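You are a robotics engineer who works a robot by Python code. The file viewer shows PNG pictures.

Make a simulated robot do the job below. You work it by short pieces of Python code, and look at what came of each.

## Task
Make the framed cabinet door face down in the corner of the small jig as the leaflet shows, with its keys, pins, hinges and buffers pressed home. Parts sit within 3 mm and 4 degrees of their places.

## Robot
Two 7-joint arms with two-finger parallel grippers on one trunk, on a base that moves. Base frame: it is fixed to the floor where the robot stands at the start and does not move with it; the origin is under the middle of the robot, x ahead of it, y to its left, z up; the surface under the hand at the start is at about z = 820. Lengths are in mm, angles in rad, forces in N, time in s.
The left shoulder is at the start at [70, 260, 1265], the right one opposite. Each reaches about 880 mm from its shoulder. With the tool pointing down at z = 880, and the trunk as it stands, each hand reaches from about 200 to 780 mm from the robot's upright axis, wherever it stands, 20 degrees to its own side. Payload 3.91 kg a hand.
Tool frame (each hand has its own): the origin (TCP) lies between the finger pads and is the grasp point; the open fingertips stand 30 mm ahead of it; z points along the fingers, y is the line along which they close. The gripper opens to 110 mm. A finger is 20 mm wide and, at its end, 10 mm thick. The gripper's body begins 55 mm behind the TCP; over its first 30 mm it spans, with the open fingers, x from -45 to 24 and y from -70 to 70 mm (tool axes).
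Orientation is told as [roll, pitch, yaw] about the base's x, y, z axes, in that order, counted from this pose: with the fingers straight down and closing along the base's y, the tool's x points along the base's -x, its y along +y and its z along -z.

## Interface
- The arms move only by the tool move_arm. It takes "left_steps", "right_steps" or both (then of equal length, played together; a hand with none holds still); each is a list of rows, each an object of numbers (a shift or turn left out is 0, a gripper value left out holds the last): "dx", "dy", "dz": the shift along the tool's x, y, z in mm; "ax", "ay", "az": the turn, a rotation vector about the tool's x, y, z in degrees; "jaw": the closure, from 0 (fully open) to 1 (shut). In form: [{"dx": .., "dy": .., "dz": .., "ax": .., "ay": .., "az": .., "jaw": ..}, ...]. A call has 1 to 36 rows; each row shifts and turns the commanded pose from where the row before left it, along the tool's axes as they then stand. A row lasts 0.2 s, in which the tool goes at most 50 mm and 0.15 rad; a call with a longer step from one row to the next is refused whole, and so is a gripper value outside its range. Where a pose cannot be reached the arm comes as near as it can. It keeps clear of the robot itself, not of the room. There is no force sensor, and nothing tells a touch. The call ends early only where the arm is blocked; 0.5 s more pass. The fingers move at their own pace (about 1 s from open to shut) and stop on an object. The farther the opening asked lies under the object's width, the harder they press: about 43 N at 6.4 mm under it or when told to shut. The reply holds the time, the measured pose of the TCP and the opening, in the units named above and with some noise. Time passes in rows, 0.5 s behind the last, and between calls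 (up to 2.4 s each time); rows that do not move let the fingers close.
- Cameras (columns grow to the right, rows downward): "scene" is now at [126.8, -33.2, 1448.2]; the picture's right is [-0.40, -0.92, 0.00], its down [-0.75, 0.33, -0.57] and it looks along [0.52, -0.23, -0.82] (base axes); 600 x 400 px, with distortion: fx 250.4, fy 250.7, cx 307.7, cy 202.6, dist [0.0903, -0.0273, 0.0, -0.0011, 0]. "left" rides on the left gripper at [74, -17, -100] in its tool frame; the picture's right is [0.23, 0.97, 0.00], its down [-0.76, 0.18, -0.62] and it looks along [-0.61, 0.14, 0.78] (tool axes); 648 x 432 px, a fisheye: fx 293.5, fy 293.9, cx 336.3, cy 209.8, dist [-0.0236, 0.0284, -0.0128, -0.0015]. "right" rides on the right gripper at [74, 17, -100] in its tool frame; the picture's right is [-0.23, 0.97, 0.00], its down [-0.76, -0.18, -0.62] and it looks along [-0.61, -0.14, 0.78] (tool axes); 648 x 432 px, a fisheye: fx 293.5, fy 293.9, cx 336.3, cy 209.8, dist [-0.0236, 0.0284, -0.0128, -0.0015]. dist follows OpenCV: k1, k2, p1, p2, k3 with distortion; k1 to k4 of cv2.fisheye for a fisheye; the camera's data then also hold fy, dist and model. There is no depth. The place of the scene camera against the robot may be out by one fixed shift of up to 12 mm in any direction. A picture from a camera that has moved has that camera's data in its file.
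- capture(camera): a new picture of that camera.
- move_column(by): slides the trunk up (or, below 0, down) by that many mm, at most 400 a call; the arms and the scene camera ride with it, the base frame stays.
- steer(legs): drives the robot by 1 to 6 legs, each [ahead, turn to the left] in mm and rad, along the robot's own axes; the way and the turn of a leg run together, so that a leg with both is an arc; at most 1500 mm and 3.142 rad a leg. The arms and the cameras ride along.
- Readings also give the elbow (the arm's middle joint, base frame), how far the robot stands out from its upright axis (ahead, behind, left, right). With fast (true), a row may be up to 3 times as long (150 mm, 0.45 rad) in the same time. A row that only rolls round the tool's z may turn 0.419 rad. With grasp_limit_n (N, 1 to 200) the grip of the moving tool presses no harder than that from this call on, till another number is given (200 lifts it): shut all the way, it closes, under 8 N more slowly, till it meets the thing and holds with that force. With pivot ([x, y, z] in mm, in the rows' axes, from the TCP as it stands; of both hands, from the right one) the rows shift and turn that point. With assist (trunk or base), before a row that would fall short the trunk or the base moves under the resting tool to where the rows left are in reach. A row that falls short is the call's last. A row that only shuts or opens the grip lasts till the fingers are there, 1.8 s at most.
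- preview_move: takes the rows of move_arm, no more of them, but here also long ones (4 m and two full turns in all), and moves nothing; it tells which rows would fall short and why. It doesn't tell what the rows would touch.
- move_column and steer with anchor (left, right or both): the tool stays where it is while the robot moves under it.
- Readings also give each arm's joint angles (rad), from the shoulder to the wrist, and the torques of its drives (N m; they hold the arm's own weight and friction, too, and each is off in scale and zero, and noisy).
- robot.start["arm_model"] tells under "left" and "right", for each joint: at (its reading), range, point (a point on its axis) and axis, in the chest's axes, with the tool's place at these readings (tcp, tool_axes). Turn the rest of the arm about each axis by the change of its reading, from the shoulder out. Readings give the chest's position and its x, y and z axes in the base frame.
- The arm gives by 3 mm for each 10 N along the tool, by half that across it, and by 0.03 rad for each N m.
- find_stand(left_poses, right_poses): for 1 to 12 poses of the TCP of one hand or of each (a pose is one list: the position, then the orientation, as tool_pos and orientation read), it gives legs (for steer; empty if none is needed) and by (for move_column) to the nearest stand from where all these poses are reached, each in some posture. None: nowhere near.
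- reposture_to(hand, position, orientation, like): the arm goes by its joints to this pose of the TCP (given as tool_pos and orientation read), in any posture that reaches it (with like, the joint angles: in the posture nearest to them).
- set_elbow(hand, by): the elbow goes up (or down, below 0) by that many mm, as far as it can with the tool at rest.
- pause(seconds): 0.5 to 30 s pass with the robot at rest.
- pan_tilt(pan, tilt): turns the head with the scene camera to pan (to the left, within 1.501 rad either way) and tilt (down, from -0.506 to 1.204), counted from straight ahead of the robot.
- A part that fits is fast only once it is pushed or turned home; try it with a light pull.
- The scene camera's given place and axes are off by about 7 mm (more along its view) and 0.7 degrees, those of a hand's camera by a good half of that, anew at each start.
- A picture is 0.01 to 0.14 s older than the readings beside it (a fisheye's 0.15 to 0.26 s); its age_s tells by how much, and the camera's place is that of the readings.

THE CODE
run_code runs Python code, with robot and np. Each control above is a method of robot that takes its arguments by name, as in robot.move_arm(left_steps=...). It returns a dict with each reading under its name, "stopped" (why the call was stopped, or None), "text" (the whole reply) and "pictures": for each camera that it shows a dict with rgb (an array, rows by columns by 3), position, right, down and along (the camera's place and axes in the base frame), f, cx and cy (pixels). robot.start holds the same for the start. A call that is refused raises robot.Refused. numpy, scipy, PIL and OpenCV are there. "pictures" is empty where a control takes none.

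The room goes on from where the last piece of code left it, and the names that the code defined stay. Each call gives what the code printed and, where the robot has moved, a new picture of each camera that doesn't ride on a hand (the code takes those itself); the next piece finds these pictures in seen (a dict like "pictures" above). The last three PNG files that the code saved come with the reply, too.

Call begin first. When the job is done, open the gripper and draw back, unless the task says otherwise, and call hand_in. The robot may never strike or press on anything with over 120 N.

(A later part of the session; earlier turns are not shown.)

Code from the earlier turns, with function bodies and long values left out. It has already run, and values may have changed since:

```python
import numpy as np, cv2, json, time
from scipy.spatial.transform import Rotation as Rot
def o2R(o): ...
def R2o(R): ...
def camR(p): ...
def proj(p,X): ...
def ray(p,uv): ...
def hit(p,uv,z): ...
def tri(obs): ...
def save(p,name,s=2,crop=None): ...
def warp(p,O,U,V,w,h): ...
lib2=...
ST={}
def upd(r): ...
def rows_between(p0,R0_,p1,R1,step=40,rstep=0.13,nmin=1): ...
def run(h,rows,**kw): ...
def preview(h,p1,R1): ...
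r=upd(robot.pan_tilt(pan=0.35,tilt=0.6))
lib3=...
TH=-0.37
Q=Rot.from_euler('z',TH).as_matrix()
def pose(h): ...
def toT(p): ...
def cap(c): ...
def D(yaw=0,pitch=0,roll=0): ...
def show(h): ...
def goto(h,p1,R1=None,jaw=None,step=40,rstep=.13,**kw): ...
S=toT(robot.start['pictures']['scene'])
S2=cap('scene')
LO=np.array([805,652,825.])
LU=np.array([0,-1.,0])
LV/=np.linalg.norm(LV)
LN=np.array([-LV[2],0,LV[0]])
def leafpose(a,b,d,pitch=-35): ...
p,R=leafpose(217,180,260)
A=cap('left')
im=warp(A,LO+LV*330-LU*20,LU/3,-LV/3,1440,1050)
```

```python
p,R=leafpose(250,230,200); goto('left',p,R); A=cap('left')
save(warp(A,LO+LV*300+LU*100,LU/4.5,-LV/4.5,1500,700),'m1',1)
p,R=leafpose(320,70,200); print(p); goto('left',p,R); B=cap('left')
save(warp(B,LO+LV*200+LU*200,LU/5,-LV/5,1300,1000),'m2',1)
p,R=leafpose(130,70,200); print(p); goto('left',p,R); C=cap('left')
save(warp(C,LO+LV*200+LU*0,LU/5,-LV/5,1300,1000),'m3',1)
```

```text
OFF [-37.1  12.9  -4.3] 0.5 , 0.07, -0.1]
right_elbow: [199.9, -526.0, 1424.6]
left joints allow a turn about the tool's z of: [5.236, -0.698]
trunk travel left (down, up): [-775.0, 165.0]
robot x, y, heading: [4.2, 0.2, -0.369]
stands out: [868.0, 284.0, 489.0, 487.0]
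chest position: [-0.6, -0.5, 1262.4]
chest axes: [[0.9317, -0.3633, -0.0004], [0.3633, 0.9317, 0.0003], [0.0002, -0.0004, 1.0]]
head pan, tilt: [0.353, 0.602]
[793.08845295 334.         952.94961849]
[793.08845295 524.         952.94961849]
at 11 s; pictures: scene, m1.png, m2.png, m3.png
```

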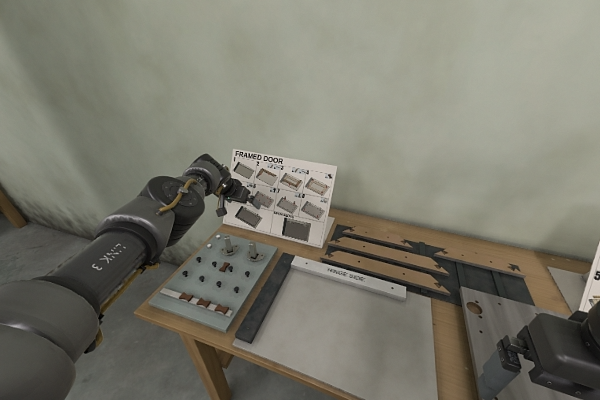

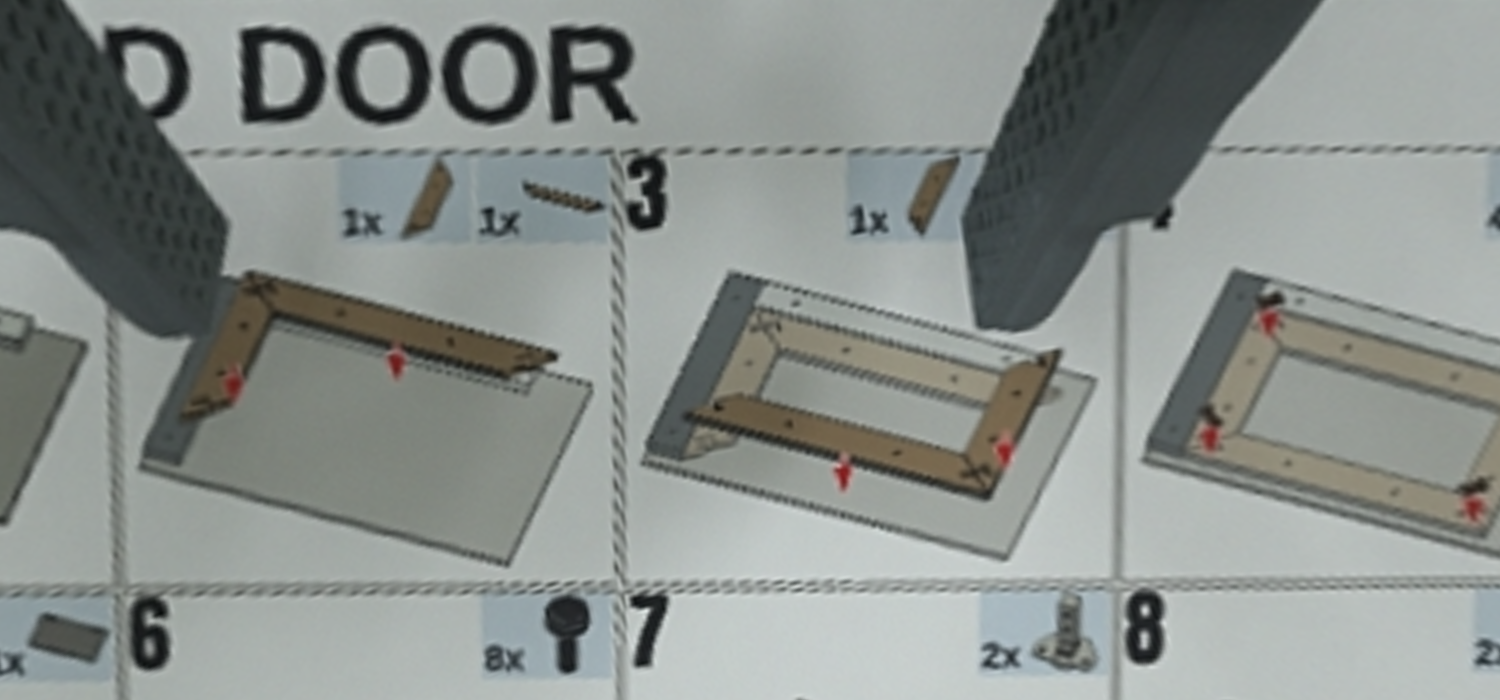

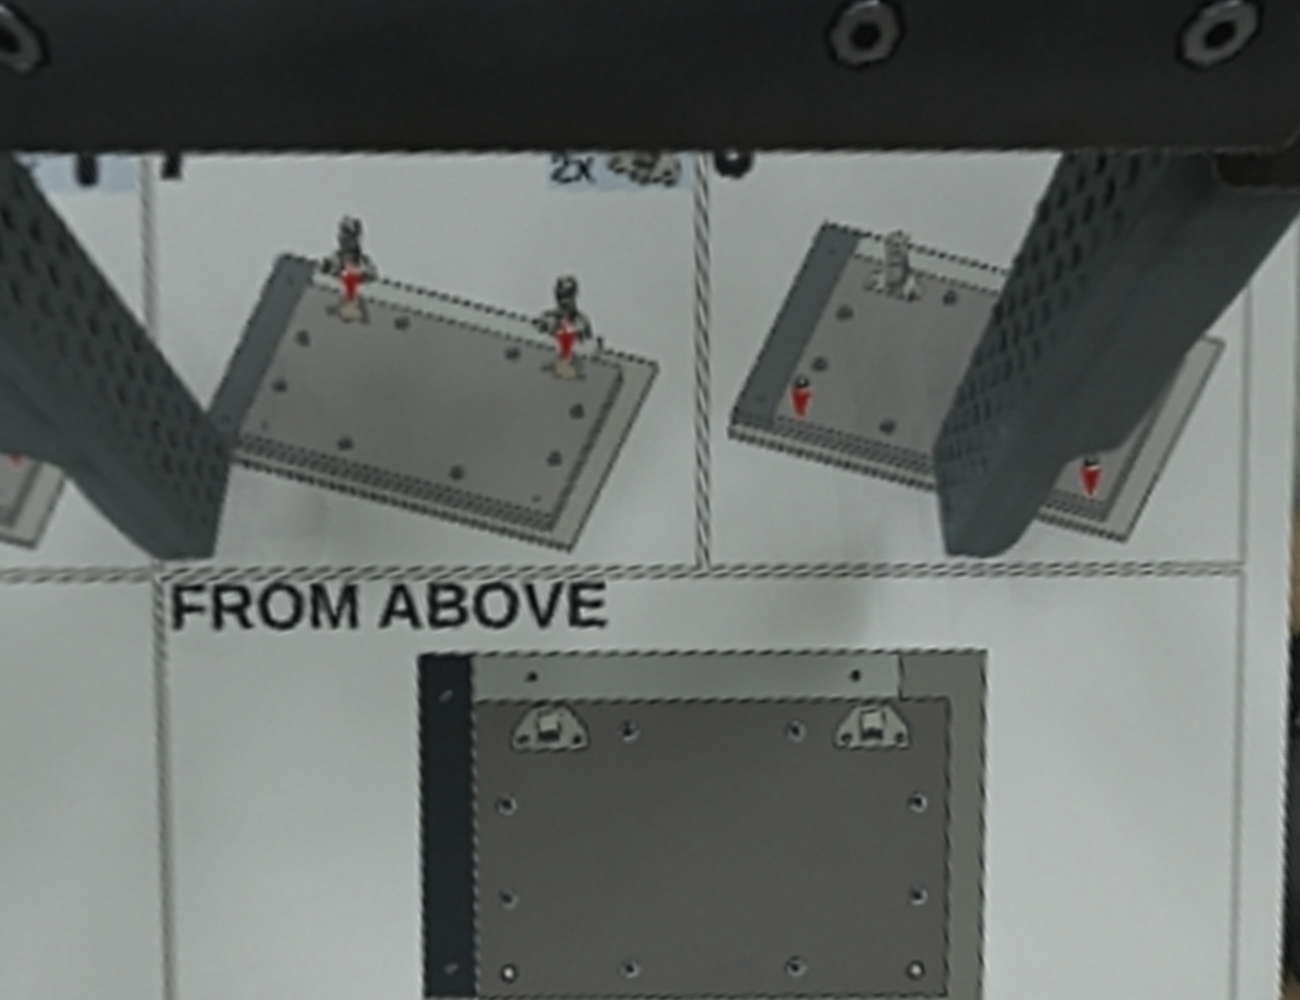

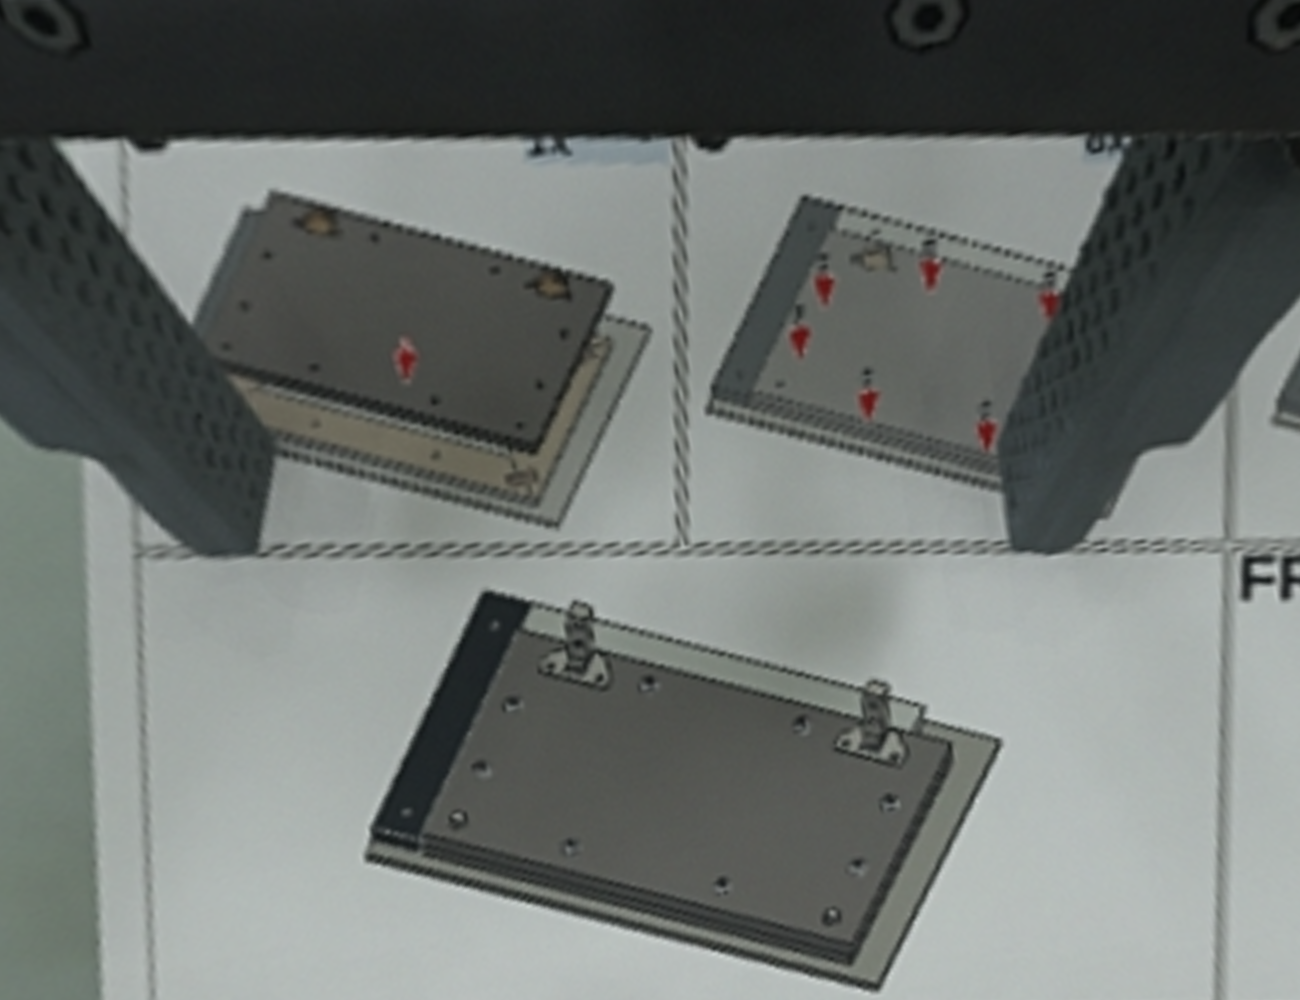

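```python
def top(p,u0,v0,z,su,sv,s=4,name='m',grid=20,ret=False):
    # top view centred at (u0,v0): u up, v left
    w=int(sv*s);h=int(su*s)
    im=warp(p,[u0+su/2,v0+sv/2,z],[0,-1/s,0],[-1/s,0,0],w,h).copy()
    if grid:
        for u in np.arange(np.ceil((u0-su/2)/grid)*grid,u0+su/2,grid):
            y=int(round((u0+su/2-u)*s)); cv2.line(im,(0,y),(10,y),(255,255,0),1); cv2.putText(im,str(int(u)),(12,y+4),0,.4,(255,255,0),1,cv2.LINE_AA)
        for v in np.arange(np.ceil((v0-sv/2)/grid)*grid,v0+sv/2,grid):
            x=int(round((v0+sv/2-v)*s)); cv2.line(im,(x,0),(x,10),(255,255,0),1); cv2.putText(im,str(int(v)),(x-12,22),0,.4,(255,255,0),1,cv2.LINE_AA)
    if name: save(im,name,1)
    if ret: return im
goto('left',[620,520,1020],D(0,0))
goto('left',[560,510,990],D(0,0)); show('left')
P1=cap('left'); save(P1,'l'); top(P1,590,500,835,380,320,3)
goto('left',[680,510,990],D(0,10)); show('left')
P2=cap('left'); save(P2,'l2')
```

```text
OFF [ 3.6 -2.   1. ] 0.3 07, 0.05, -0.1]
right_elbow: [196.2, -526.2, 1420.9]
left joints allow a turn about the tool's z of: [5.061, -1.047]
trunk travel left (down, up): [-775.0, 165.0]
robot x, y, heading: [4.2, 0.2, -0.369]
stands out: [612.0, 284.0, 608.0, 486.0]
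chest position: [0.7, 0.5, 1263.2]
chest axes: [[0.9316, -0.3634, -0.0002], [0.3634, 0.9316, -0.0003], [0.0003, 0.0002, 1.0]]
head pan, tilt: [0.353, 0.602]
left [563.6 508.  991. ] [0.29 0.06 0.17] w 110.2 q [1.836, 0.86, -2.159, 1.272, -1.253, 0.272, 1.981] t 14.2
OFF [-50.8  -1.5  -2.5] 4.0 .08, 0.08, -0.08]
right_elbow: [199.0, -525.3, 1424.0]
left joints allow a turn about the tool's z of: [4.712, -1.396]
trunk travel left (down, up): [-775.0, 165.0]
robot x, y, heading: [4.2, 0.2, -0.369]
stands out: [693.0, 284.0, 580.0, 486.0]
chest position: [-0.2, -0.3, 1264.9]
chest axes: [[0.9317, -0.3633, 0.0001], [0.3633, 0.9317, -0.0002], [0.0, 0.0003, 1.0]]
head pan, tilt: [0.353, 0.602]
left [629.2 508.5 987.5] [-0.23  6.02  0.29] w 110.2 q [1.649, 0.41, -2.562, 0.433, -1.283, 0.901, 1.651] t 15.4
at 15 s; pictures: scene, l.png, m.png, l2.png
```

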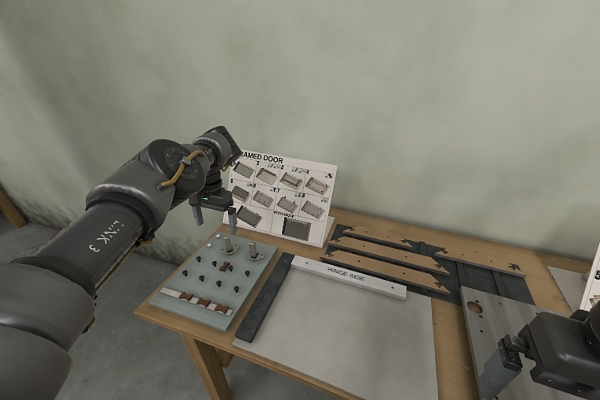

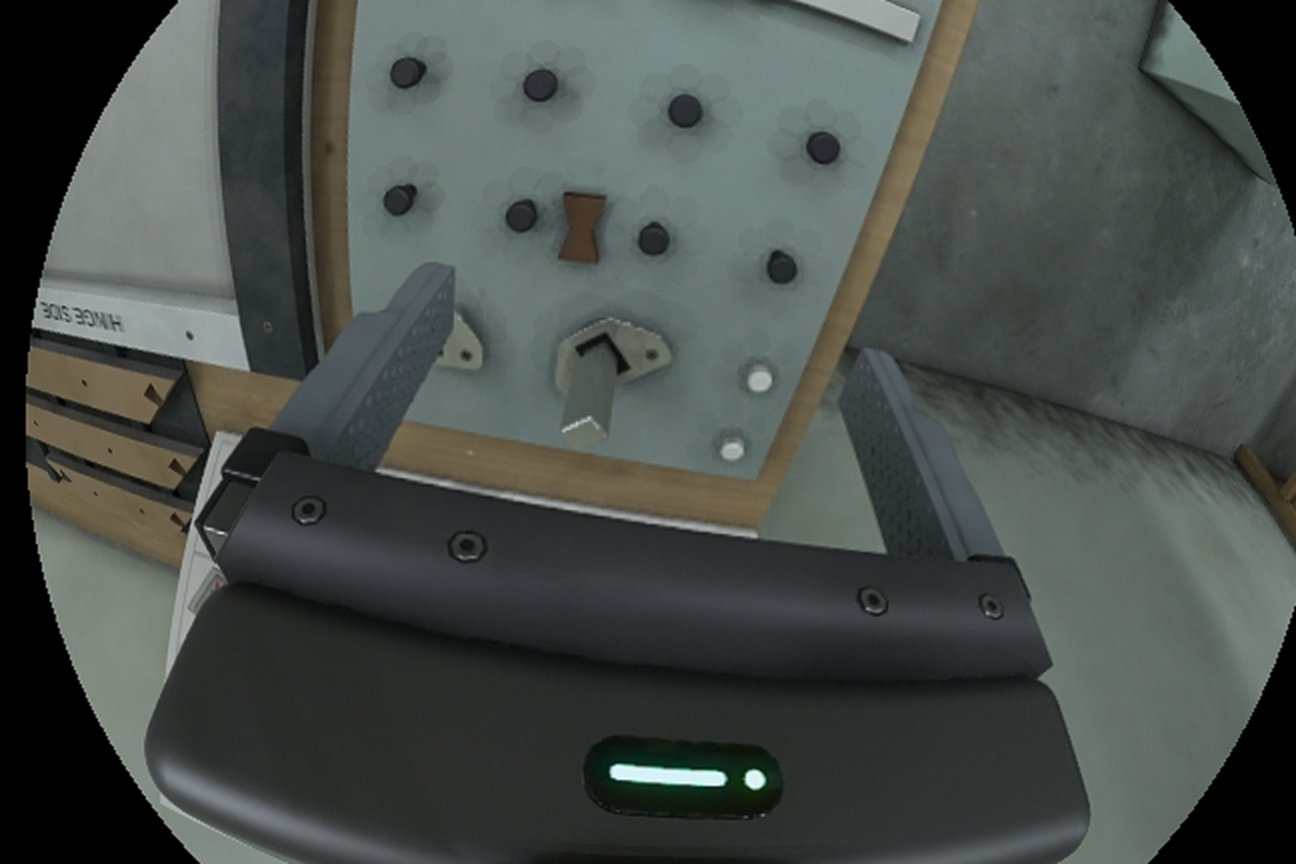

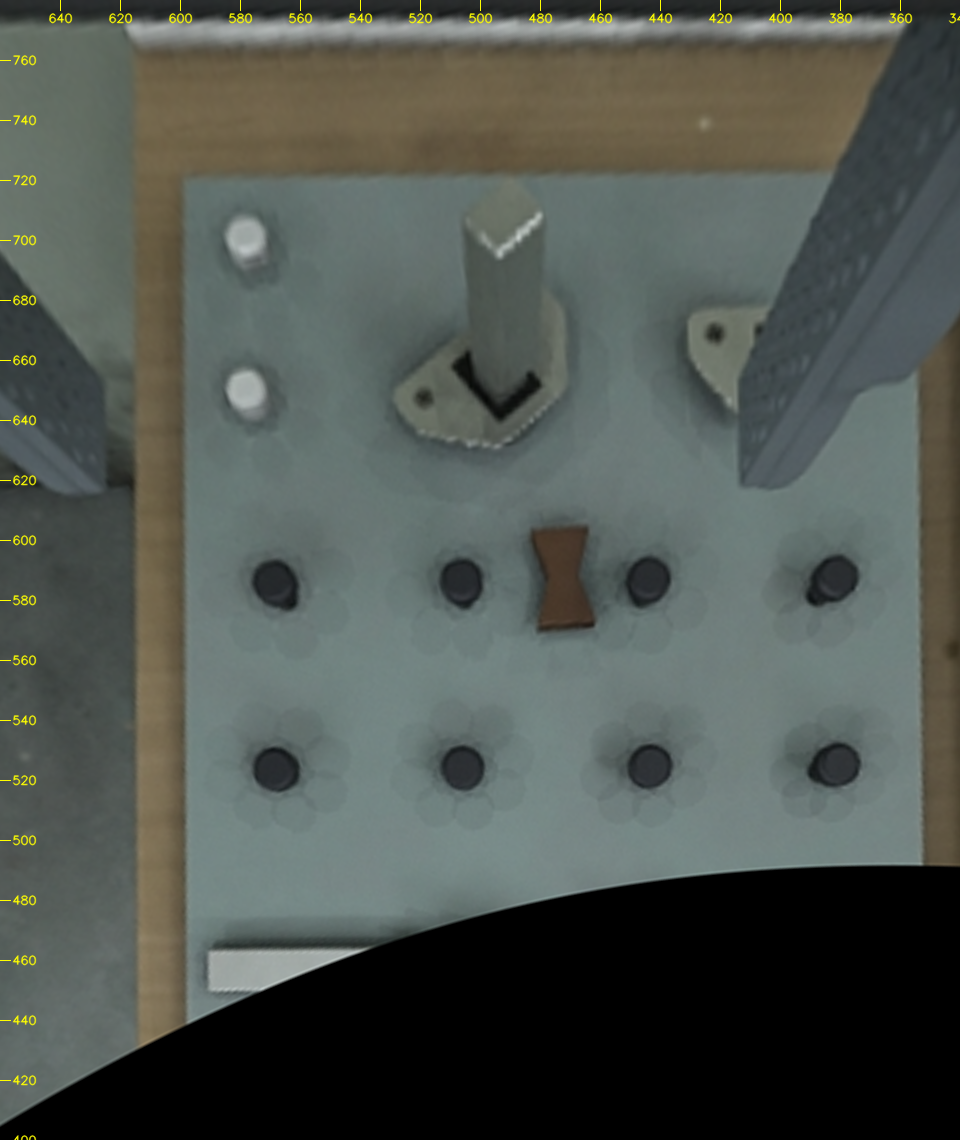

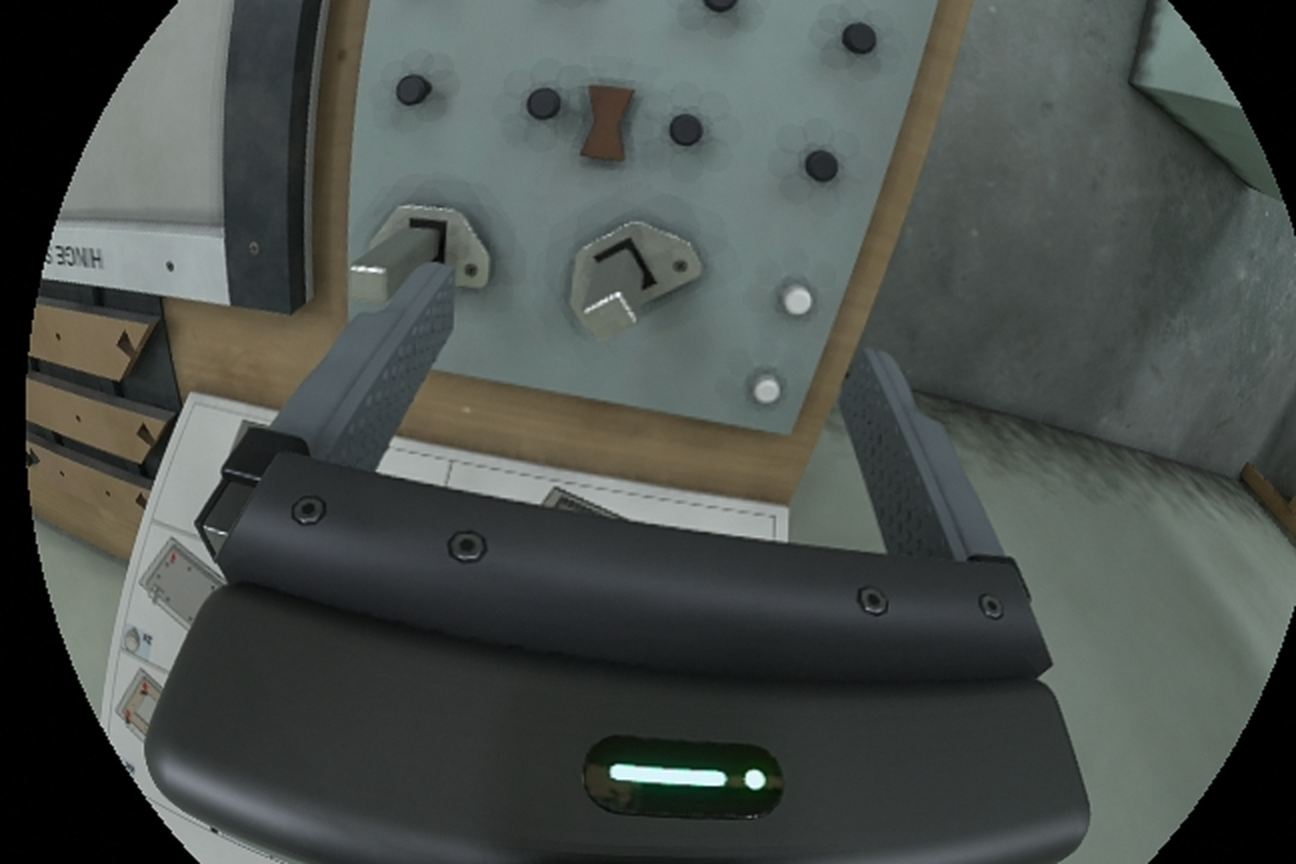

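```python
goto('left',[540,480,1000],D(0,0)); show('left')
for i in range(4):
    upd(robot.pause(seconds=0.5)); show('left')
for i in range(3):
    r=run('left',[{}]); show('left')
print(r['text'])
r=robot.capture(camera='left'); print(r['text'],r['taken'])
for i in range(4):
    p=cap('left'); print(p['position'].round(2),p['along'].round(4),p['age_s'])
```

```text
left [ 539.2  479.8 1000.5] [ 0.23 -0.11 -0.06] w 110.2 q [1.847, 0.92, -2.054, 1.463, -1.326, 0.19, 2.096] t 17.4
left [ 539.1  479.8 1000.7] [ 0.23 -0.11 -0.06] w 110.2 q [1.847, 0.92, -2.056, 1.463, -1.326, 0.19, 2.096] t 18.0
left [ 538.9  479.9 1000.7] [ 0.23 -0.11 -0.06] w 110.2 q [1.847, 0.92, -2.056, 1.463, -1.326, 0.19, 2.096] t 18.5
left [ 538.9  479.9 1000.7] [ 0.23 -0.11 -0.06] w 110.2 q [1.847, 0.92, -2.056, 1.463, -1.326, 0.19, 2.096] t 19.0
left [ 538.9  479.9 1000.7] [ 0.23 -0.11 -0.06] w 110.2 q [1.847, 0.92, -2.056, 1.463, -1.326, 0.19, 2.096] t 19.5
left [ 540.2  479.6 1000.6] [ 0.23 -0.11 -0.06] w 110.2 q [1.843, 0.916, -2.054, 1.459, -1.325, 0.19, 2.096] t 20.5
left [ 540.   479.7 1000.7] [ 0.23 -0.11 -0.06] w 110.2 q [1.843, 0.916, -2.054, 1.459, -1.325, 0.19, 2.096] t 20.8
left [ 540.1  479.8 1000.7] [ 0.23 -0.11 -0.06] w 110.2 q [1.843, 0.916, -2.054, 1.459, -1.325, 0.19, 2.096] t 21.1
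clock: 21.1
left_tool_pos: [677.0, 252.0, 1000.7]
left_orientation: [0.004, -0.002, -0.371]
left_grip_width: 110.2
left_joint angles: [1.843, 0.916, -2.054, 1.459, -1.325, 0.19, 2.096]
left_joint torques: [20.1, -3.38, 7.16, -0.75, 0.0, 0.11, 0.1]
left_elbow: [494.6, 391.9, 1312.5]
right_tool_pos: [258.0, -288.3, 1154.2]
right_orientation: [0.001, 0.0, -0.373]
right_grip_width: 110.0
right_joint angles: [2.047, 0.508, -1.461, 2.485, -1.428, 0.52, -2.672]
right_joint torques: [13.91, -2.14, 6.19, -2.7, 0.05, 0.11, -0.12]
right_elbow: [198.7, -527.2, 1423.2]
left joints allow a turn about the tool's z of: [5.236, -0.873]
trunk travel left (down, up): [-775.0, 165.0]
robot x, y, heading: [4.2, 0.2, -0.369]
stands out: [592.0, 284.0, 621.0, 486.0]
chest position: [1.0, 0.2, 1262.5]
chest axes: [[0.9317, -0.3633, -0.0002], [0.3633, 0.9317, -0.0001], [0.0002, 0.0, 1.0]]
head pan, tilt: [0.353, 0.602]
taken 
[ 467.37  463.36 1100.8 ] [ 0.6081  0.1412 -0.7812] 0.197
[ 467.37  463.36 1100.8 ] [ 0.6081  0.1412 -0.7812] 0.197
[ 467.37  463.36 1100.8 ] [ 0.6081  0.1412 -0.7812] 0.197
[ 467.37  463.36 1100.8 ] [ 0.6081  0.1412 -0.7812] 0.197
at 21 s; pictures: scene
```

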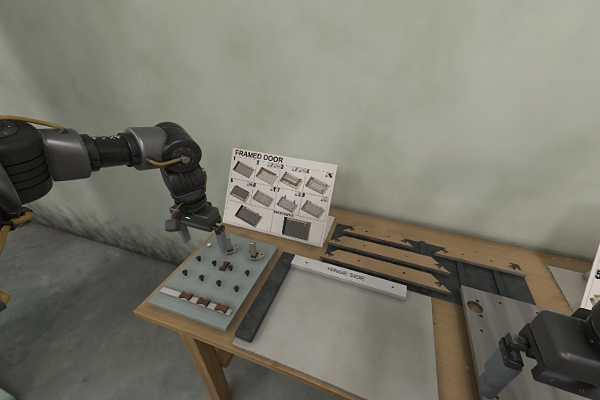

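```python
lib4 = r'''
CMD={}
def goto(h,p1,R1=None,jaw=None,step=40,rstep=.13,quiet=False,tail=0,**kw):
    p0,Rc=CMD[h] if h in CMD else pose(h)
    if R1 is None:R1=Rc
    p1=np.array(p1,float)
    rows=rows_between(p0,Rc,p1,R1,step,rstep)
    if jaw is not None: rows[0]['jaw']=float(jaw)
    rows+= [{} for i in range(tail)]
    try: r=run(h,rows,**kw)
    except robot.Refused as e:
        print('REFUSED',e); raise
    CMD[h]=(p1,R1)
    p,R=pose(h); e=np.linalg.norm(p-p1); ea=np.degrees(Rot.from_matrix(R.T@R1).magnitude())
    head=r['text'].split('clock:')[0].strip()
    if head or r.get('stopped'):
        print('MSG',head); 
        CMD.pop(h); raise RuntimeError('short/blocked at %s (wanted %s)'%(p.round(1),p1.round(1)))
    if (e>3 or ea>1.2) and not quiet: print('OFF',(p-p1).round(1),round(ea,1))
    return r
def rel(h,d,**kw):
    p0,Rc=CMD[h] if h in CMD else pose(h)
    return goto(h,p0+np.array(d,float),Rc,**kw)
def jawto(h,w,**kw):
    return run(h,[dict(jaw=float(np.clip(1-w/110,0,1)))],**kw)
def preview(h,p1,R1):
    p0,Rc=CMD[h] if h in CMD else pose(h); rows=rows_between(p0,Rc,np.array(p1,float),R1,step=60,rstep=.2)
    return robot.preview_move(**{h+'_steps':rows[:36]})['text']
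'''
open('lib4.py','w').write(lib4); exec(lib4)
CMD['left']=(np.array([540,480,1000.]),D(0,0))
for P in (A,B,C,P1,P2):
    print(P['tR'].T@(P['position']-P['tp']), (P['tR'].T@P['along']).round(4))
goto('right',[420,-340,1060],D(0,0)); show('right')
R1=cap('right'); save(R1,'r'); top(R1,540,-340,850,480,400,2.5)
```

```text
[  73.04033989  -16.71697225 -100.64467988] [-0.6074  0.1418  0.7816]
[ 73.34464217 -17.87574224 -99.6419154 ] [-0.6062  0.1431  0.7823]
[  71.95649257  -17.1114284  -101.06949191] [-0.6071  0.1435  0.7815]
[ 74.12291104 -15.96425918 -98.60697991] [-0.6063  0.1425  0.7824]
[  72.41216075  -16.38797    -100.80145542] [-0.6072  0.1411  0.7819]
OFF [-39.7  84.8  45.8] 0.2
right [ 380.3 -255.2 1105.8] [ 0.06 -0.11 -0.17] w 110.0 q [1.993, 0.74, -1.672, 2.429, -1.452, 0.342, -3.018] t 22.4
at 22 s; pictures: scene, r.png, m.png
```

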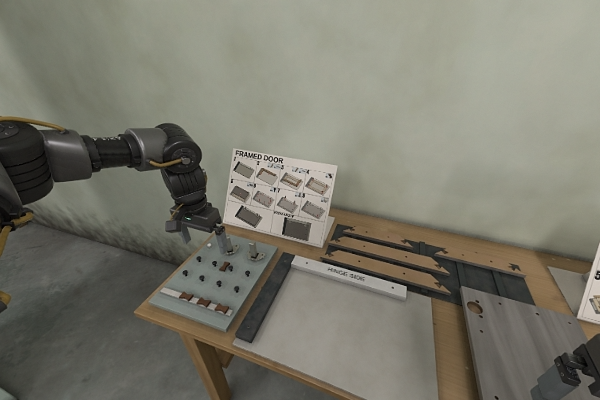

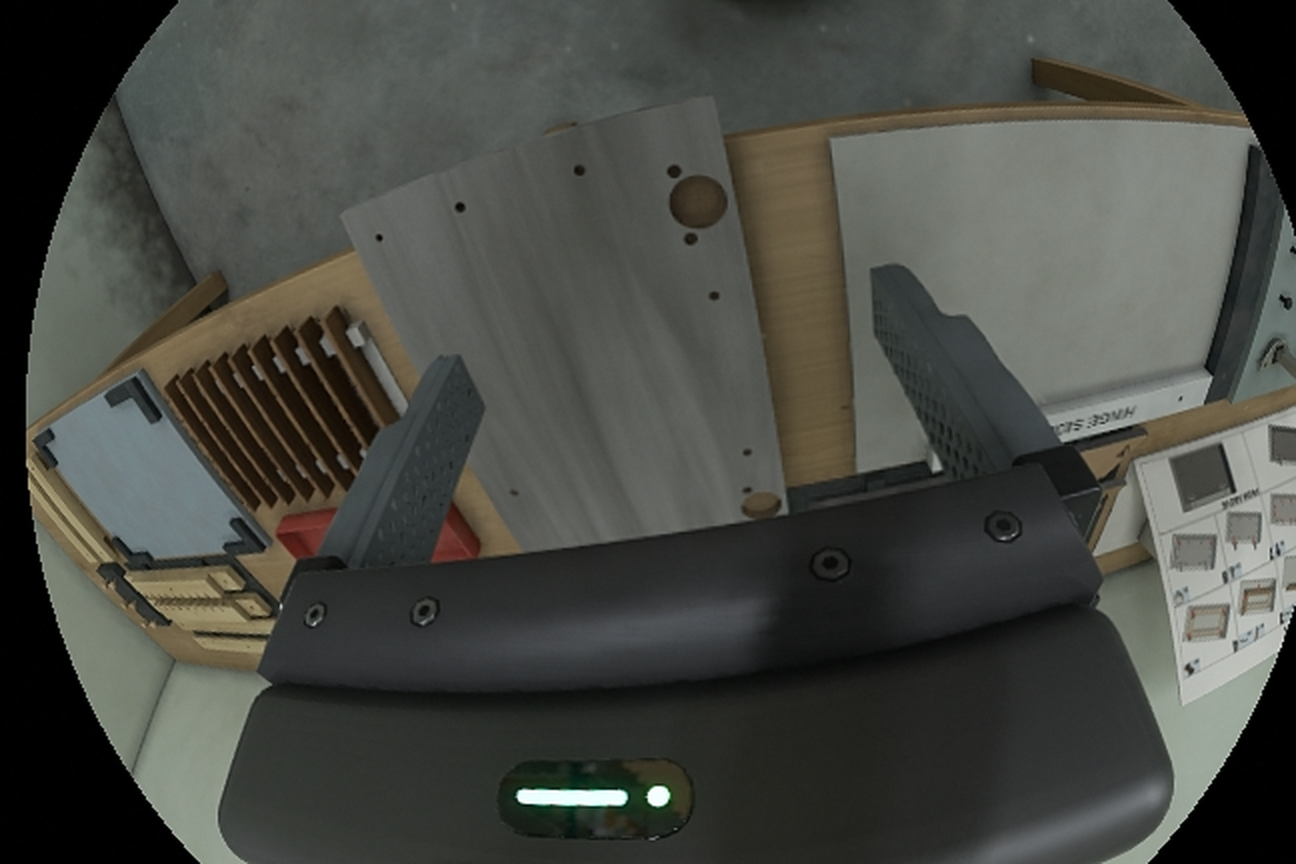

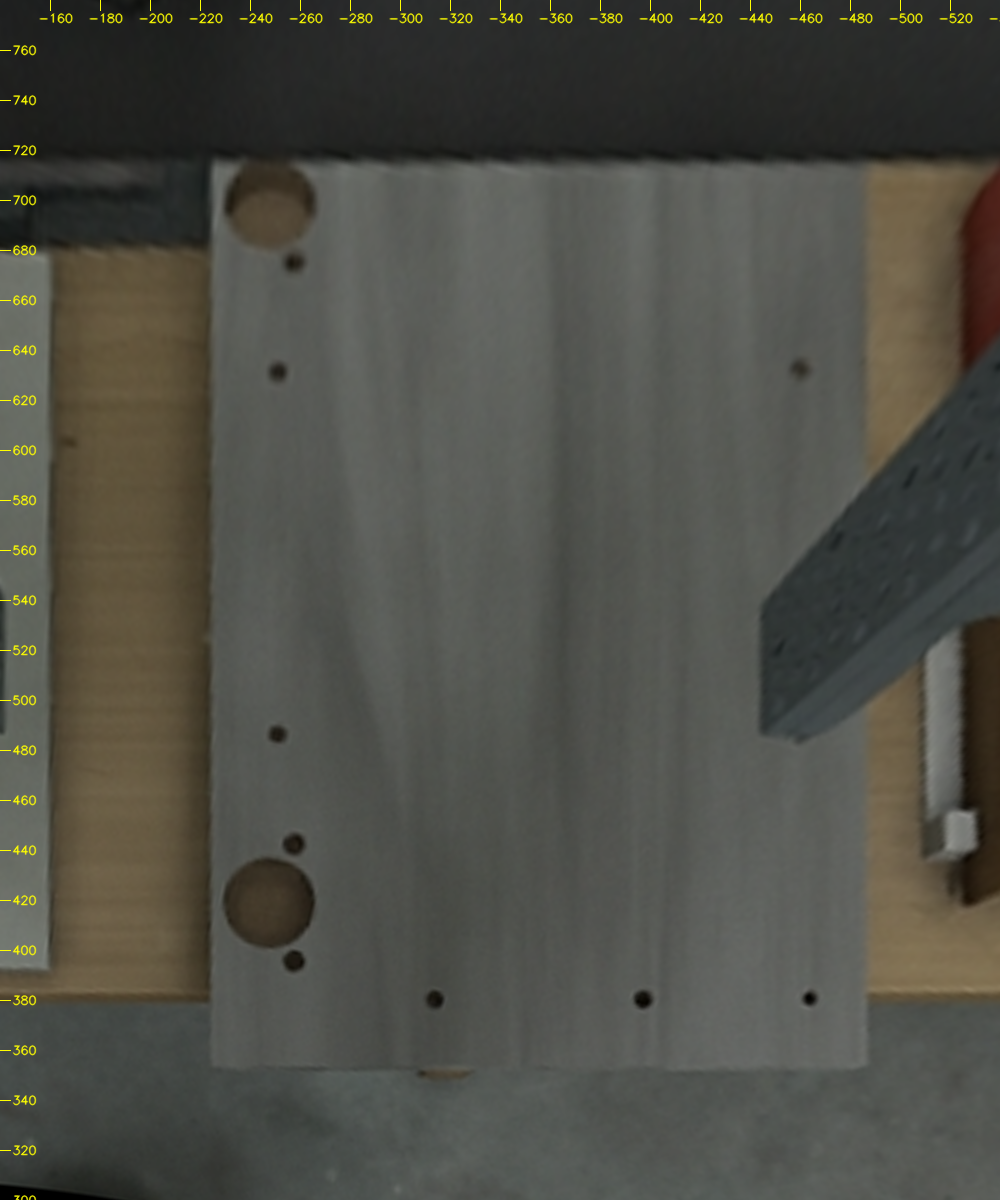

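```python
CMD.pop('right')
print(ST['text']); print([k for k in ST])
lib5 = r'''
from scipy.optimize import least_squares
AM=robot.start['arm_model']
def fkc(h,q,all=False):
    m=AM[h]; R=np.eye(3);t=np.zeros(3); pts=[]
    for i in range(7):
        a=np.array(m['axis'][i]);a=a/np.linalg.norm(a);p=np.array(m['point'][i])
        pts.append(R@p+t)
        Ri=Rot.from_rotvec(a*(q[i]-m['at'][i])).as_matrix()
        t=R@(p-Ri@p)+t;R=R@Ri
    TA=np.array(m['tool_axes']).T
    u,s,vt=np.linalg.svd(TA)
    if all: return R@np.array(m['tcp'])+t,R@(u@vt),np.array(pts)
    return R@np.array(m['tcp'])+t,R@(u@vt)
def chest(): return Q.T@np.array(ST['chest position']), Q.T@np.array(ST['chest axes']).T
def ik(h,p,R,q0,C=None,w=1e-3,margin=.05):
    cp,cR=C if C is not None else chest()
    pc=cR.T@(np.array(p,float)-cp);Rc=cR.T@R
    rg=np.array(AM[h]['range']);lo=rg[:,0]+margin;hi=rg[:,1]-margin
    q0=np.clip(q0,lo+1e-3,hi-1e-3)
    def f(q):
        a,b=fkc(h,q); return np.r_[(a-pc)/100,Rot.from_matrix(b.T@Rc).as_rotvec()*2,w*(q-q0)]
    s=least_squares(f,q0,bounds=(lo,hi),max_nfev=60)
    return s.x,np.linalg.norm(s.fun[:6])*100
def iks(h,p,R,C=None,n=20,margin=.05):
    rg=np.array(AM[h]['range']);out=[];rs=np.random.RandomState(0)
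    for i in range(n):
        q,e=ik(h,p,R,rs.uniform(rg[:,0],rg[:,1]),C,margin=margin)
        if e<1: out.append((np.min(np.minimum(q-rg[:,0],rg[:,1]-q)).round(2),q.round(2),fkc(h,q,True)[2][3].round()))
    return sorted(out,key=lambda a:-a[0])
'''
open('lib5.py','w').write(lib5); exec(lib5)
for h in('left','right'):
    cp,cR=chest(); a,b=fkc(h,ST[h+'_joint angles']); print(cp+cR@a,pose(h)[0],np.degrees(R2o(cR@b)))
    print('zero pose',fkc(h,np.zeros(7),True))
for s in iks('right',[420,-340,1060],D(0,0)): print(s)
print(preview('right',[420,-340,1060],D(0,0)))
```

```text
clock: 22.4
left_tool_pos: [677.1, 251.5, 999.0]
left_orientation: [0.004, -0.002, -0.371]
left_grip_width: 110.2
left_joint angles: [1.838, 0.916, -2.054, 1.457, -1.319, 0.188, 2.096]
left_joint torques: [19.73, -4.05, 8.14, -0.98, 0.05, 0.14, 0.05]
left_elbow: [494.3, 390.9, 1319.3]
right_tool_pos: [262.3, -375.5, 1105.8]
right_orientation: [0.001, -0.002, -0.373]
right_grip_width: 110.0
right_joint angles: [1.993, 0.74, -1.672, 2.429, -1.452, 0.342, -3.018]
right_joint torques: [14.47, -4.16, 7.15, -1.21, -0.07, 0.09, -0.07]
right_elbow: [143.2, -582.5, 1385.8]
right hand out of reach, approached as far as the arm can: row 4 (row 4: joint 5, 7 at its end (1 is at the shoulder); short by 37.0 mm and 0.0 rad)
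right joints allow a turn about the tool's z of: [5.934, 0.0]
trunk travel left (down, up): [-775.0, 165.0]
robot x, y, heading: [4.2, 0.2, -0.369]
stands out: [592.0, 284.0, 622.0, 560.0]
chest position: [0.1, -0.5, 1264.4]
chest axes: [[0.9317, -0.3632, -0.0001], [0.3632, 0.9317, -0.0006], [0.0004, 0.0005, 1.0]]
head pan, tilt: [0.353, 0.602]
['stopped', 'text', 'clock', 'left_tool_pos', 'left_orientation', 'left_grip_width', 'left_joint angles', 'left_joint torques', 'left_elbow', 'right_tool_pos', 'right_orientation', 'right_grip_width', 'right_joint angles', 'right_joint torques', 'right_elbow', 'trunk travel left (down, up)', 'robot x, y, heading', 'stands out', 'chest position', 'chest axes', 'head pan, tilt', 'arm_model', "left joints allow a turn about the tool's z of", 'left hand out of reach, approached as far as the arm can', 'right hand out of reach, approached as far as the arm can', "right joints allow a turn about the tool's z of"]
[ 541.30162199  477.76433558 1000.3762254 ] [540.33256457 479.3301364  999.        ] [ 0.05006846 -0.18177025 -0.14784024]
zero pose (array([  70.13392875,  260.09423922, -877.87025793]), array([[-9.99999975e-01, -2.30732714e-05,  2.23971169e-04],
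       [-2.30700815e-05,  1.00000000e+00,  1.42451360e-05],
       [-2.23971498e-04,  1.42399686e-05, -9.99999975e-01]]), array([[ 6.98000000e+01,  1.87800000e+02,  1.00000000e-01],
       [ 6.98000000e+01,  2.60100000e+02,  1.00000000e-01],
       [ 6.98563459e+01,  2.60114925e+02, -1.13407562e+02],
       [ 1.00904028e+02,  2.60088322e+02, -3.78257030e+02],
       [ 6.99319452e+01,  2.60067371e+02, -6.10354056e+02],
       [ 7.00181837e+01,  2.60100741e+02, -6.87870258e+02],
       [ 7.00441926e+01,  2.60092315e+02, -7.42870251e+02]]))
[ 380.54583026 -256.44681221 1106.80846083] [ 380.33605746 -255.23719047 1105.8       ] [ 0.09461244 -0.03303898 -0.11675372]
zero pose (array([  69.94701943, -260.39611335, -877.95544794]), array([[-9.99999955e-01,  2.12988233e-04,  2.09317851e-04],
       [ 2.12963739e-04,  9.99999970e-01, -1.17031753e-04],
       [-2.09342771e-04, -1.16987170e-04, -9.99999971e-01]]), array([[ 6.98000000e+01, -1.87800000e+02,  1.00000000e-01],
       [ 6.98000000e+01, -2.60200000e+02,  1.00000000e-01],
       [ 6.97986773e+01, -2.60201839e+02, -1.13370569e+02],
       [ 1.00848574e+02, -2.60256682e+02, -3.78308375e+02],
       [ 6.98761146e+01, -2.60270395e+02, -6.10398436e+02],
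       [ 6.99562838e+01, -2.60297293e+02, -6.87954563e+02],
       [ 6.99212665e+01, -2.60356315e+02, -7.42954975e+02]]))
(np.float64(0.05), array([ 2.34, -0.23,  2.51,  2.24,  0.61,  0.23,  2.95]), array([ 356., -192.,  240.]))
(np.float64(0.05), array([ 2.34, -0.23,  2.51,  2.24,  0.6 ,  0.23,  2.95]), array([ 356., -193.,  240.]))
(np.float64(0.05), array([ 2.34, -0.22,  2.52,  2.24,  0.59,  0.23,  2.95]), array([ 355., -194.,  241.]))
(np.float64(0.05), array([ 2.34, -0.23,  2.51,  2.24,  0.6 ,  0.23,  2.95]), array([ 356., -192.,  240.]))
(np.float64(0.05), array([ 2.34, -0.23,  2.51,  2.24,  0.6 ,  0.23,  2.95]), array([ 356., -193.,  240.]))
right hand would fall short: row 1, 2 (row 1: joint 5, 7 at its end (1 is at the shoulder); short by 50.0 mm and 0.0 rad; another posture of the arm reaches the last pose; with assist the robot looks for a place from which the rows are in reach)
at 22 s; pictures: scene
```

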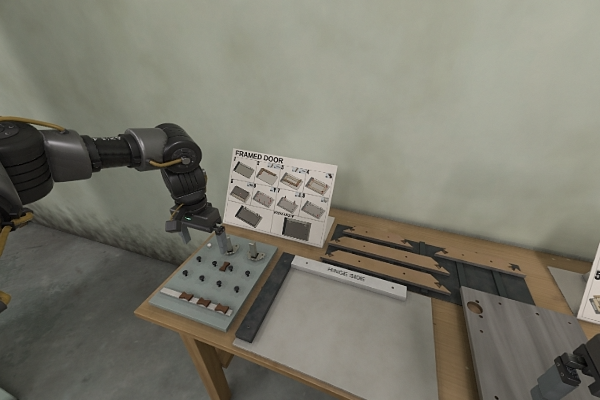

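```python
src=open('lib4.py').read().replace("head=r['text'].split('clock:')[0].strip()","head=r['text'].split('clock:')[0].strip()+' '.join(l for l in r['text'].split('\\n') if 'out of reach' in l or 'blocked' in l)")
open('lib4.py','w').write(src); c=dict(CMD); exec(src); CMD.update(c)
print(preview('left',[300,470,1000],D(-90,0)))
goto('left',[300,470,1000],D(-90,0)); show('left')
T1=cap('left'); save(T1,'l')
for dz in (-100,0,80,160):
    for v in (0,130,260,400,520):
        C=(np.array([0,0,1264.+dz]),np.eye(3)); q=np.array([1.838, 0.916, -2.054, 1.457, -1.319, 0.188, 0.])
        ok=[]
        for u in range(200,800,25):
            qq,e=ik('left',[u,v,880],D(-130),q,C)
            if e<1: ok.append(u); q=qq
        print(dz,v,ok[:1],ok[-1:],len(ok))
```

```text
every row is in reach
left [ 300.5  471.5 1002.3] [ 2.300e-01 -6.000e-02 -9.001e+01] w 110.2 q [2.279, 1.463, -2.33, 2.396, -1.478, 0.003, 0.908] t 25.6
-100 0 [225] [650] 18
-100 130 [325] [675] 15
-100 260 [375] [700] 14
-100 400 [325] [675] 15
-100 520 [200] [575] 16
0 0 [200] [625] 18
0 130 [275] [675] 17
0 260 [300] [700] 17
0 400 [250] [675] 18
0 520 [200] [625] 18
80 0 [200] [600] 17
80 130 [200] [650] 19
80 260 [200] [675] 20
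80 400 [200] [650] 19
80 520 [200] [625] 18
160 0 [200] [550] 15
160 130 [200] [600] 17
160 260 [200] [625] 18
160 400 [200] [625] 18
160 520 [200] [575] 16
at 26 s; pictures: scene, l.png
```

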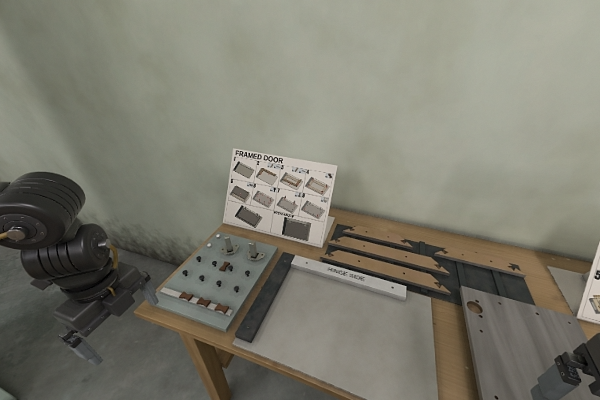

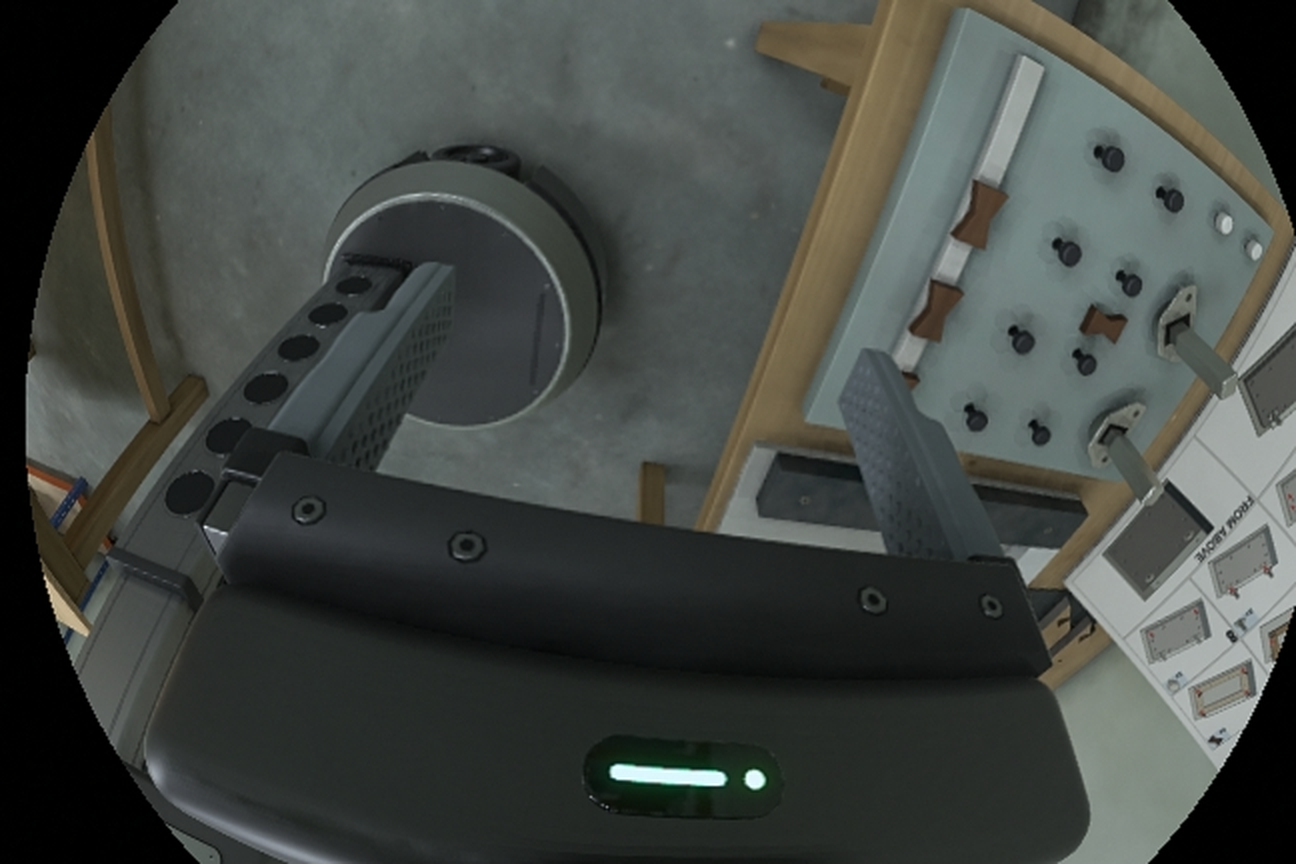

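```python
def px(uv,s=2): return (np.array(uv,float)+.5)/s-.5
print(hit(T1,px([[757,25],[757,50],[641,463],[665,463]]),0).round())
print(hit(S,px([[510,778],[498,784],[975,757],[995,758]],2.5),0).round())
print(hit(R1,px([[1033,58],[1033,84]]),0).round())
print(hit(T1,px([[605,280],[470,146],[325,270]]),50).round())
goto('left',[330,470,1020],D(-90,-45)); show('left')
T2=cap('left'); save(np.rot90(T2['rgb'],2),'l')
```

```text
[[ 432.  587.    0.]
 [ 444.  541.    0.]
 [ 441. -465.    0.]
 [ 501. -452.    0.]]
[[ 460.  553.    0.]
 [ 450.  575.    0.]
 [ 459. -444.    0.]
 [ 456. -487.    0.]]
[[448. 532.   0.]
 [509. 528.   0.]]
[[ 270.   41.   50.]
 [ -27.  269.   50.]
 [-349.  -35.   50.]]
left [ 331.4  470.4 1020.5] [ 6.000e-02 -4.538e+01 -9.041e+01] w 110.2 q [2.133, 1.623, -2.236, 1.855, -1.257, 0.71, 0.312] t 27.5
at 28 s; pictures: scene, l.png
```

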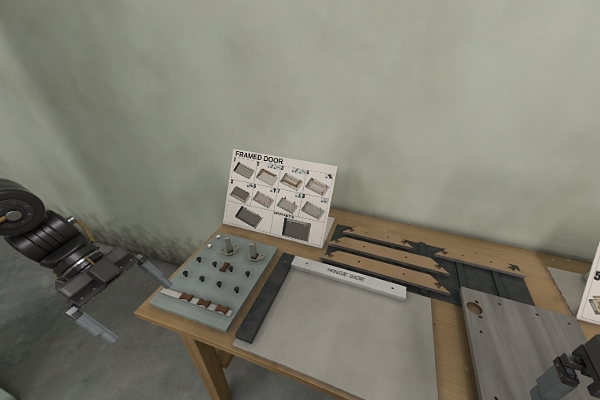

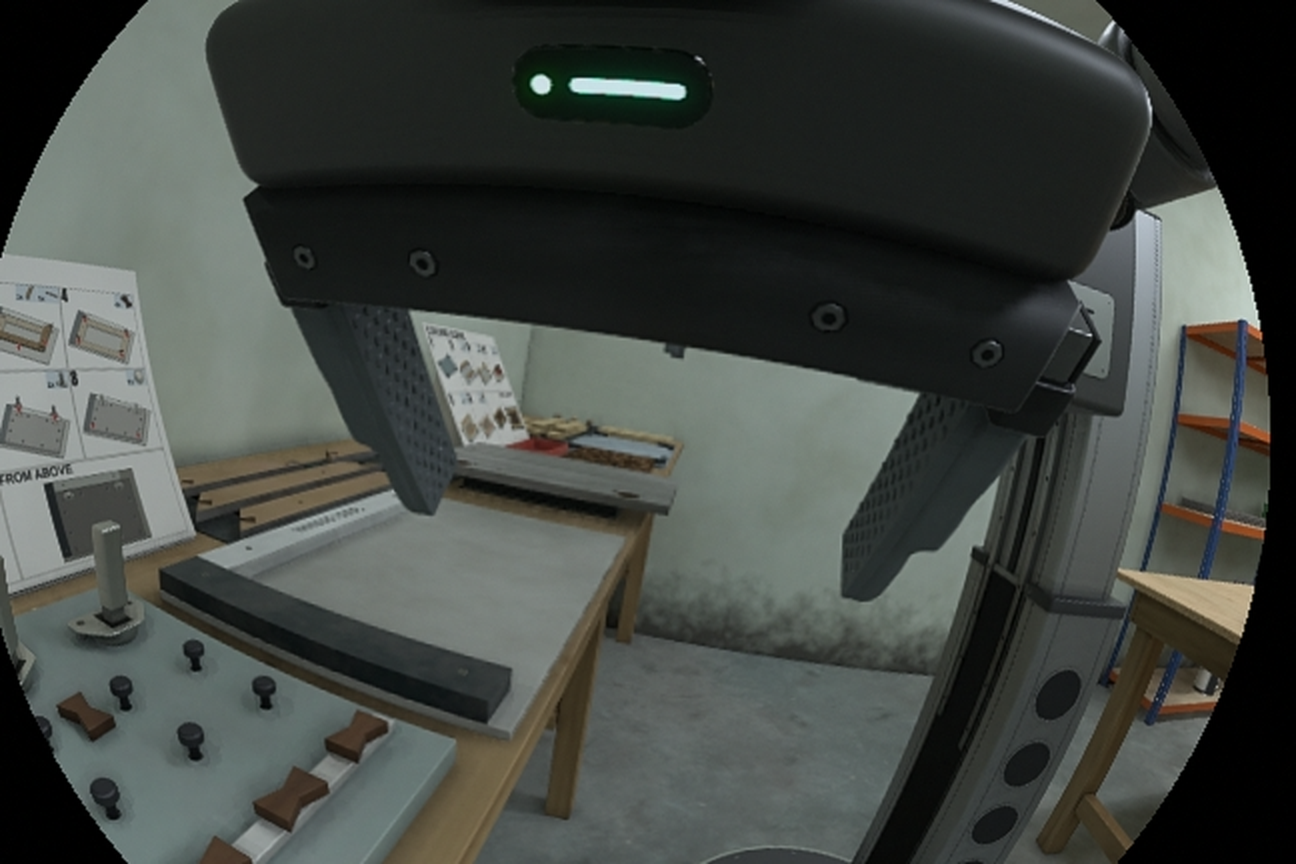

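```python
goto('left',[380,330,1060],D(-20,0))
goto('right',[420,-200,1080],D(-20,0))
def drive(legs):
    r=upd(robot.steer(legs=legs)); CMD.clear(); print('chest',chest()[0].round(1),np.degrees(Rot.from_matrix(chest()[1]).as_euler('xyz')).round(2),r['text'].split('clock:')[0]); return r
def column(by):
    r=upd(robot.move_column(by=by)); CMD.clear(); print('chest',chest()[0].round(1)); return r
drive([[260,0]]); show('left');show('right')
upd(robot.pan_tilt(pan=0,tilt=0.95))
goto('left',[760,120,1040],D(0,0)); show('left')
F1=cap('left'); save(F1,'l'); top(F1,800,20,850,380,520,2.8)
```

```text
OFF [0.7 2.8 0.9] 0.4
chest [2.5500e+02 7.0000e-01 1.2667e+03] [-0.01 -0.1   0.23] 
left [ 634.1  331.8 1061.7] [  0.    0.  -19.6] w 110.2 q [2.143, 0.901, -2.121, 2.396, -1.262, 0.173, 2.649] t 33.4
right [ 676.6 -195.2 1081.7] [ -0.06  -0.46 -19.77] w 110.0 q [2.023, 0.522, -1.894, 2.25, -1.262, 0.244, -2.662] t 33.4
MSG left hand out of reach, approached as far as the arm can: row 7 (row 7: joint 5, 7 at its end (1 is at the shoulder); short by 35.0 mm and 0.052 rad)
Traceback (most recent call last):
  File "code13", line 10, in <module>
    goto('left',[760,120,1040],D(0,0)); show('left')
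    ~~~~^^^^^^^^^^^^^^^^^^^^^^^^^^^^^^
RuntimeError: short/blocked at [ 743.5  152.2 1043.2] (wanted [ 760.  120. 1040.])
at 37 s; pictures: scene
```

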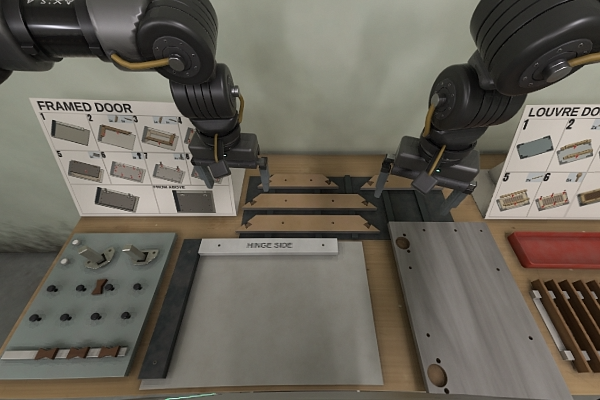

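```python
column(50)
goto('right',[640,-330,1100],D(-90,0))
goto('left',[760,120,1030],D(-20,0)); show('left')
F1=cap('left'); save(F1,'l'); top(F1,800,20,850,380,520,2.8,'m1')
goto('left',[800,60,1030],D(-90,0)); show('left'); F2=cap('left')
goto('left',[850,50,1030],D(-180,0)); show('left'); F3=cap('left')
top(F3,800,20,850,380,520,2.8,'m2')
```

```text
chest [2.5680e+02 6.0000e-01 1.3154e+03]
left [ 760.1  121.  1030.2] [ -0.06  -0.23 -19.88] w 110.2 q [1.766, 0.264, -1.967, 1.78, -1.196, 0.112, 2.719] t 41.5
left [ 800.8   59.9 1030.8] [ -0.17   0.   -90.13] w 110.2 q [1.831, 0.037, -2.131, 1.51, -1.037, 0.295, 1.473] t 44.2
left [ 851.3   49.1 1029.1] [1.1000e-01 0.0000e+00 1.7974e+02] w 110.2 q [1.824, -0.065, -2.239, 1.244, -0.983, 0.449, -0.222] t 47.2
at 47 s; pictures: scene, l.png, m1.png, m2.png
```

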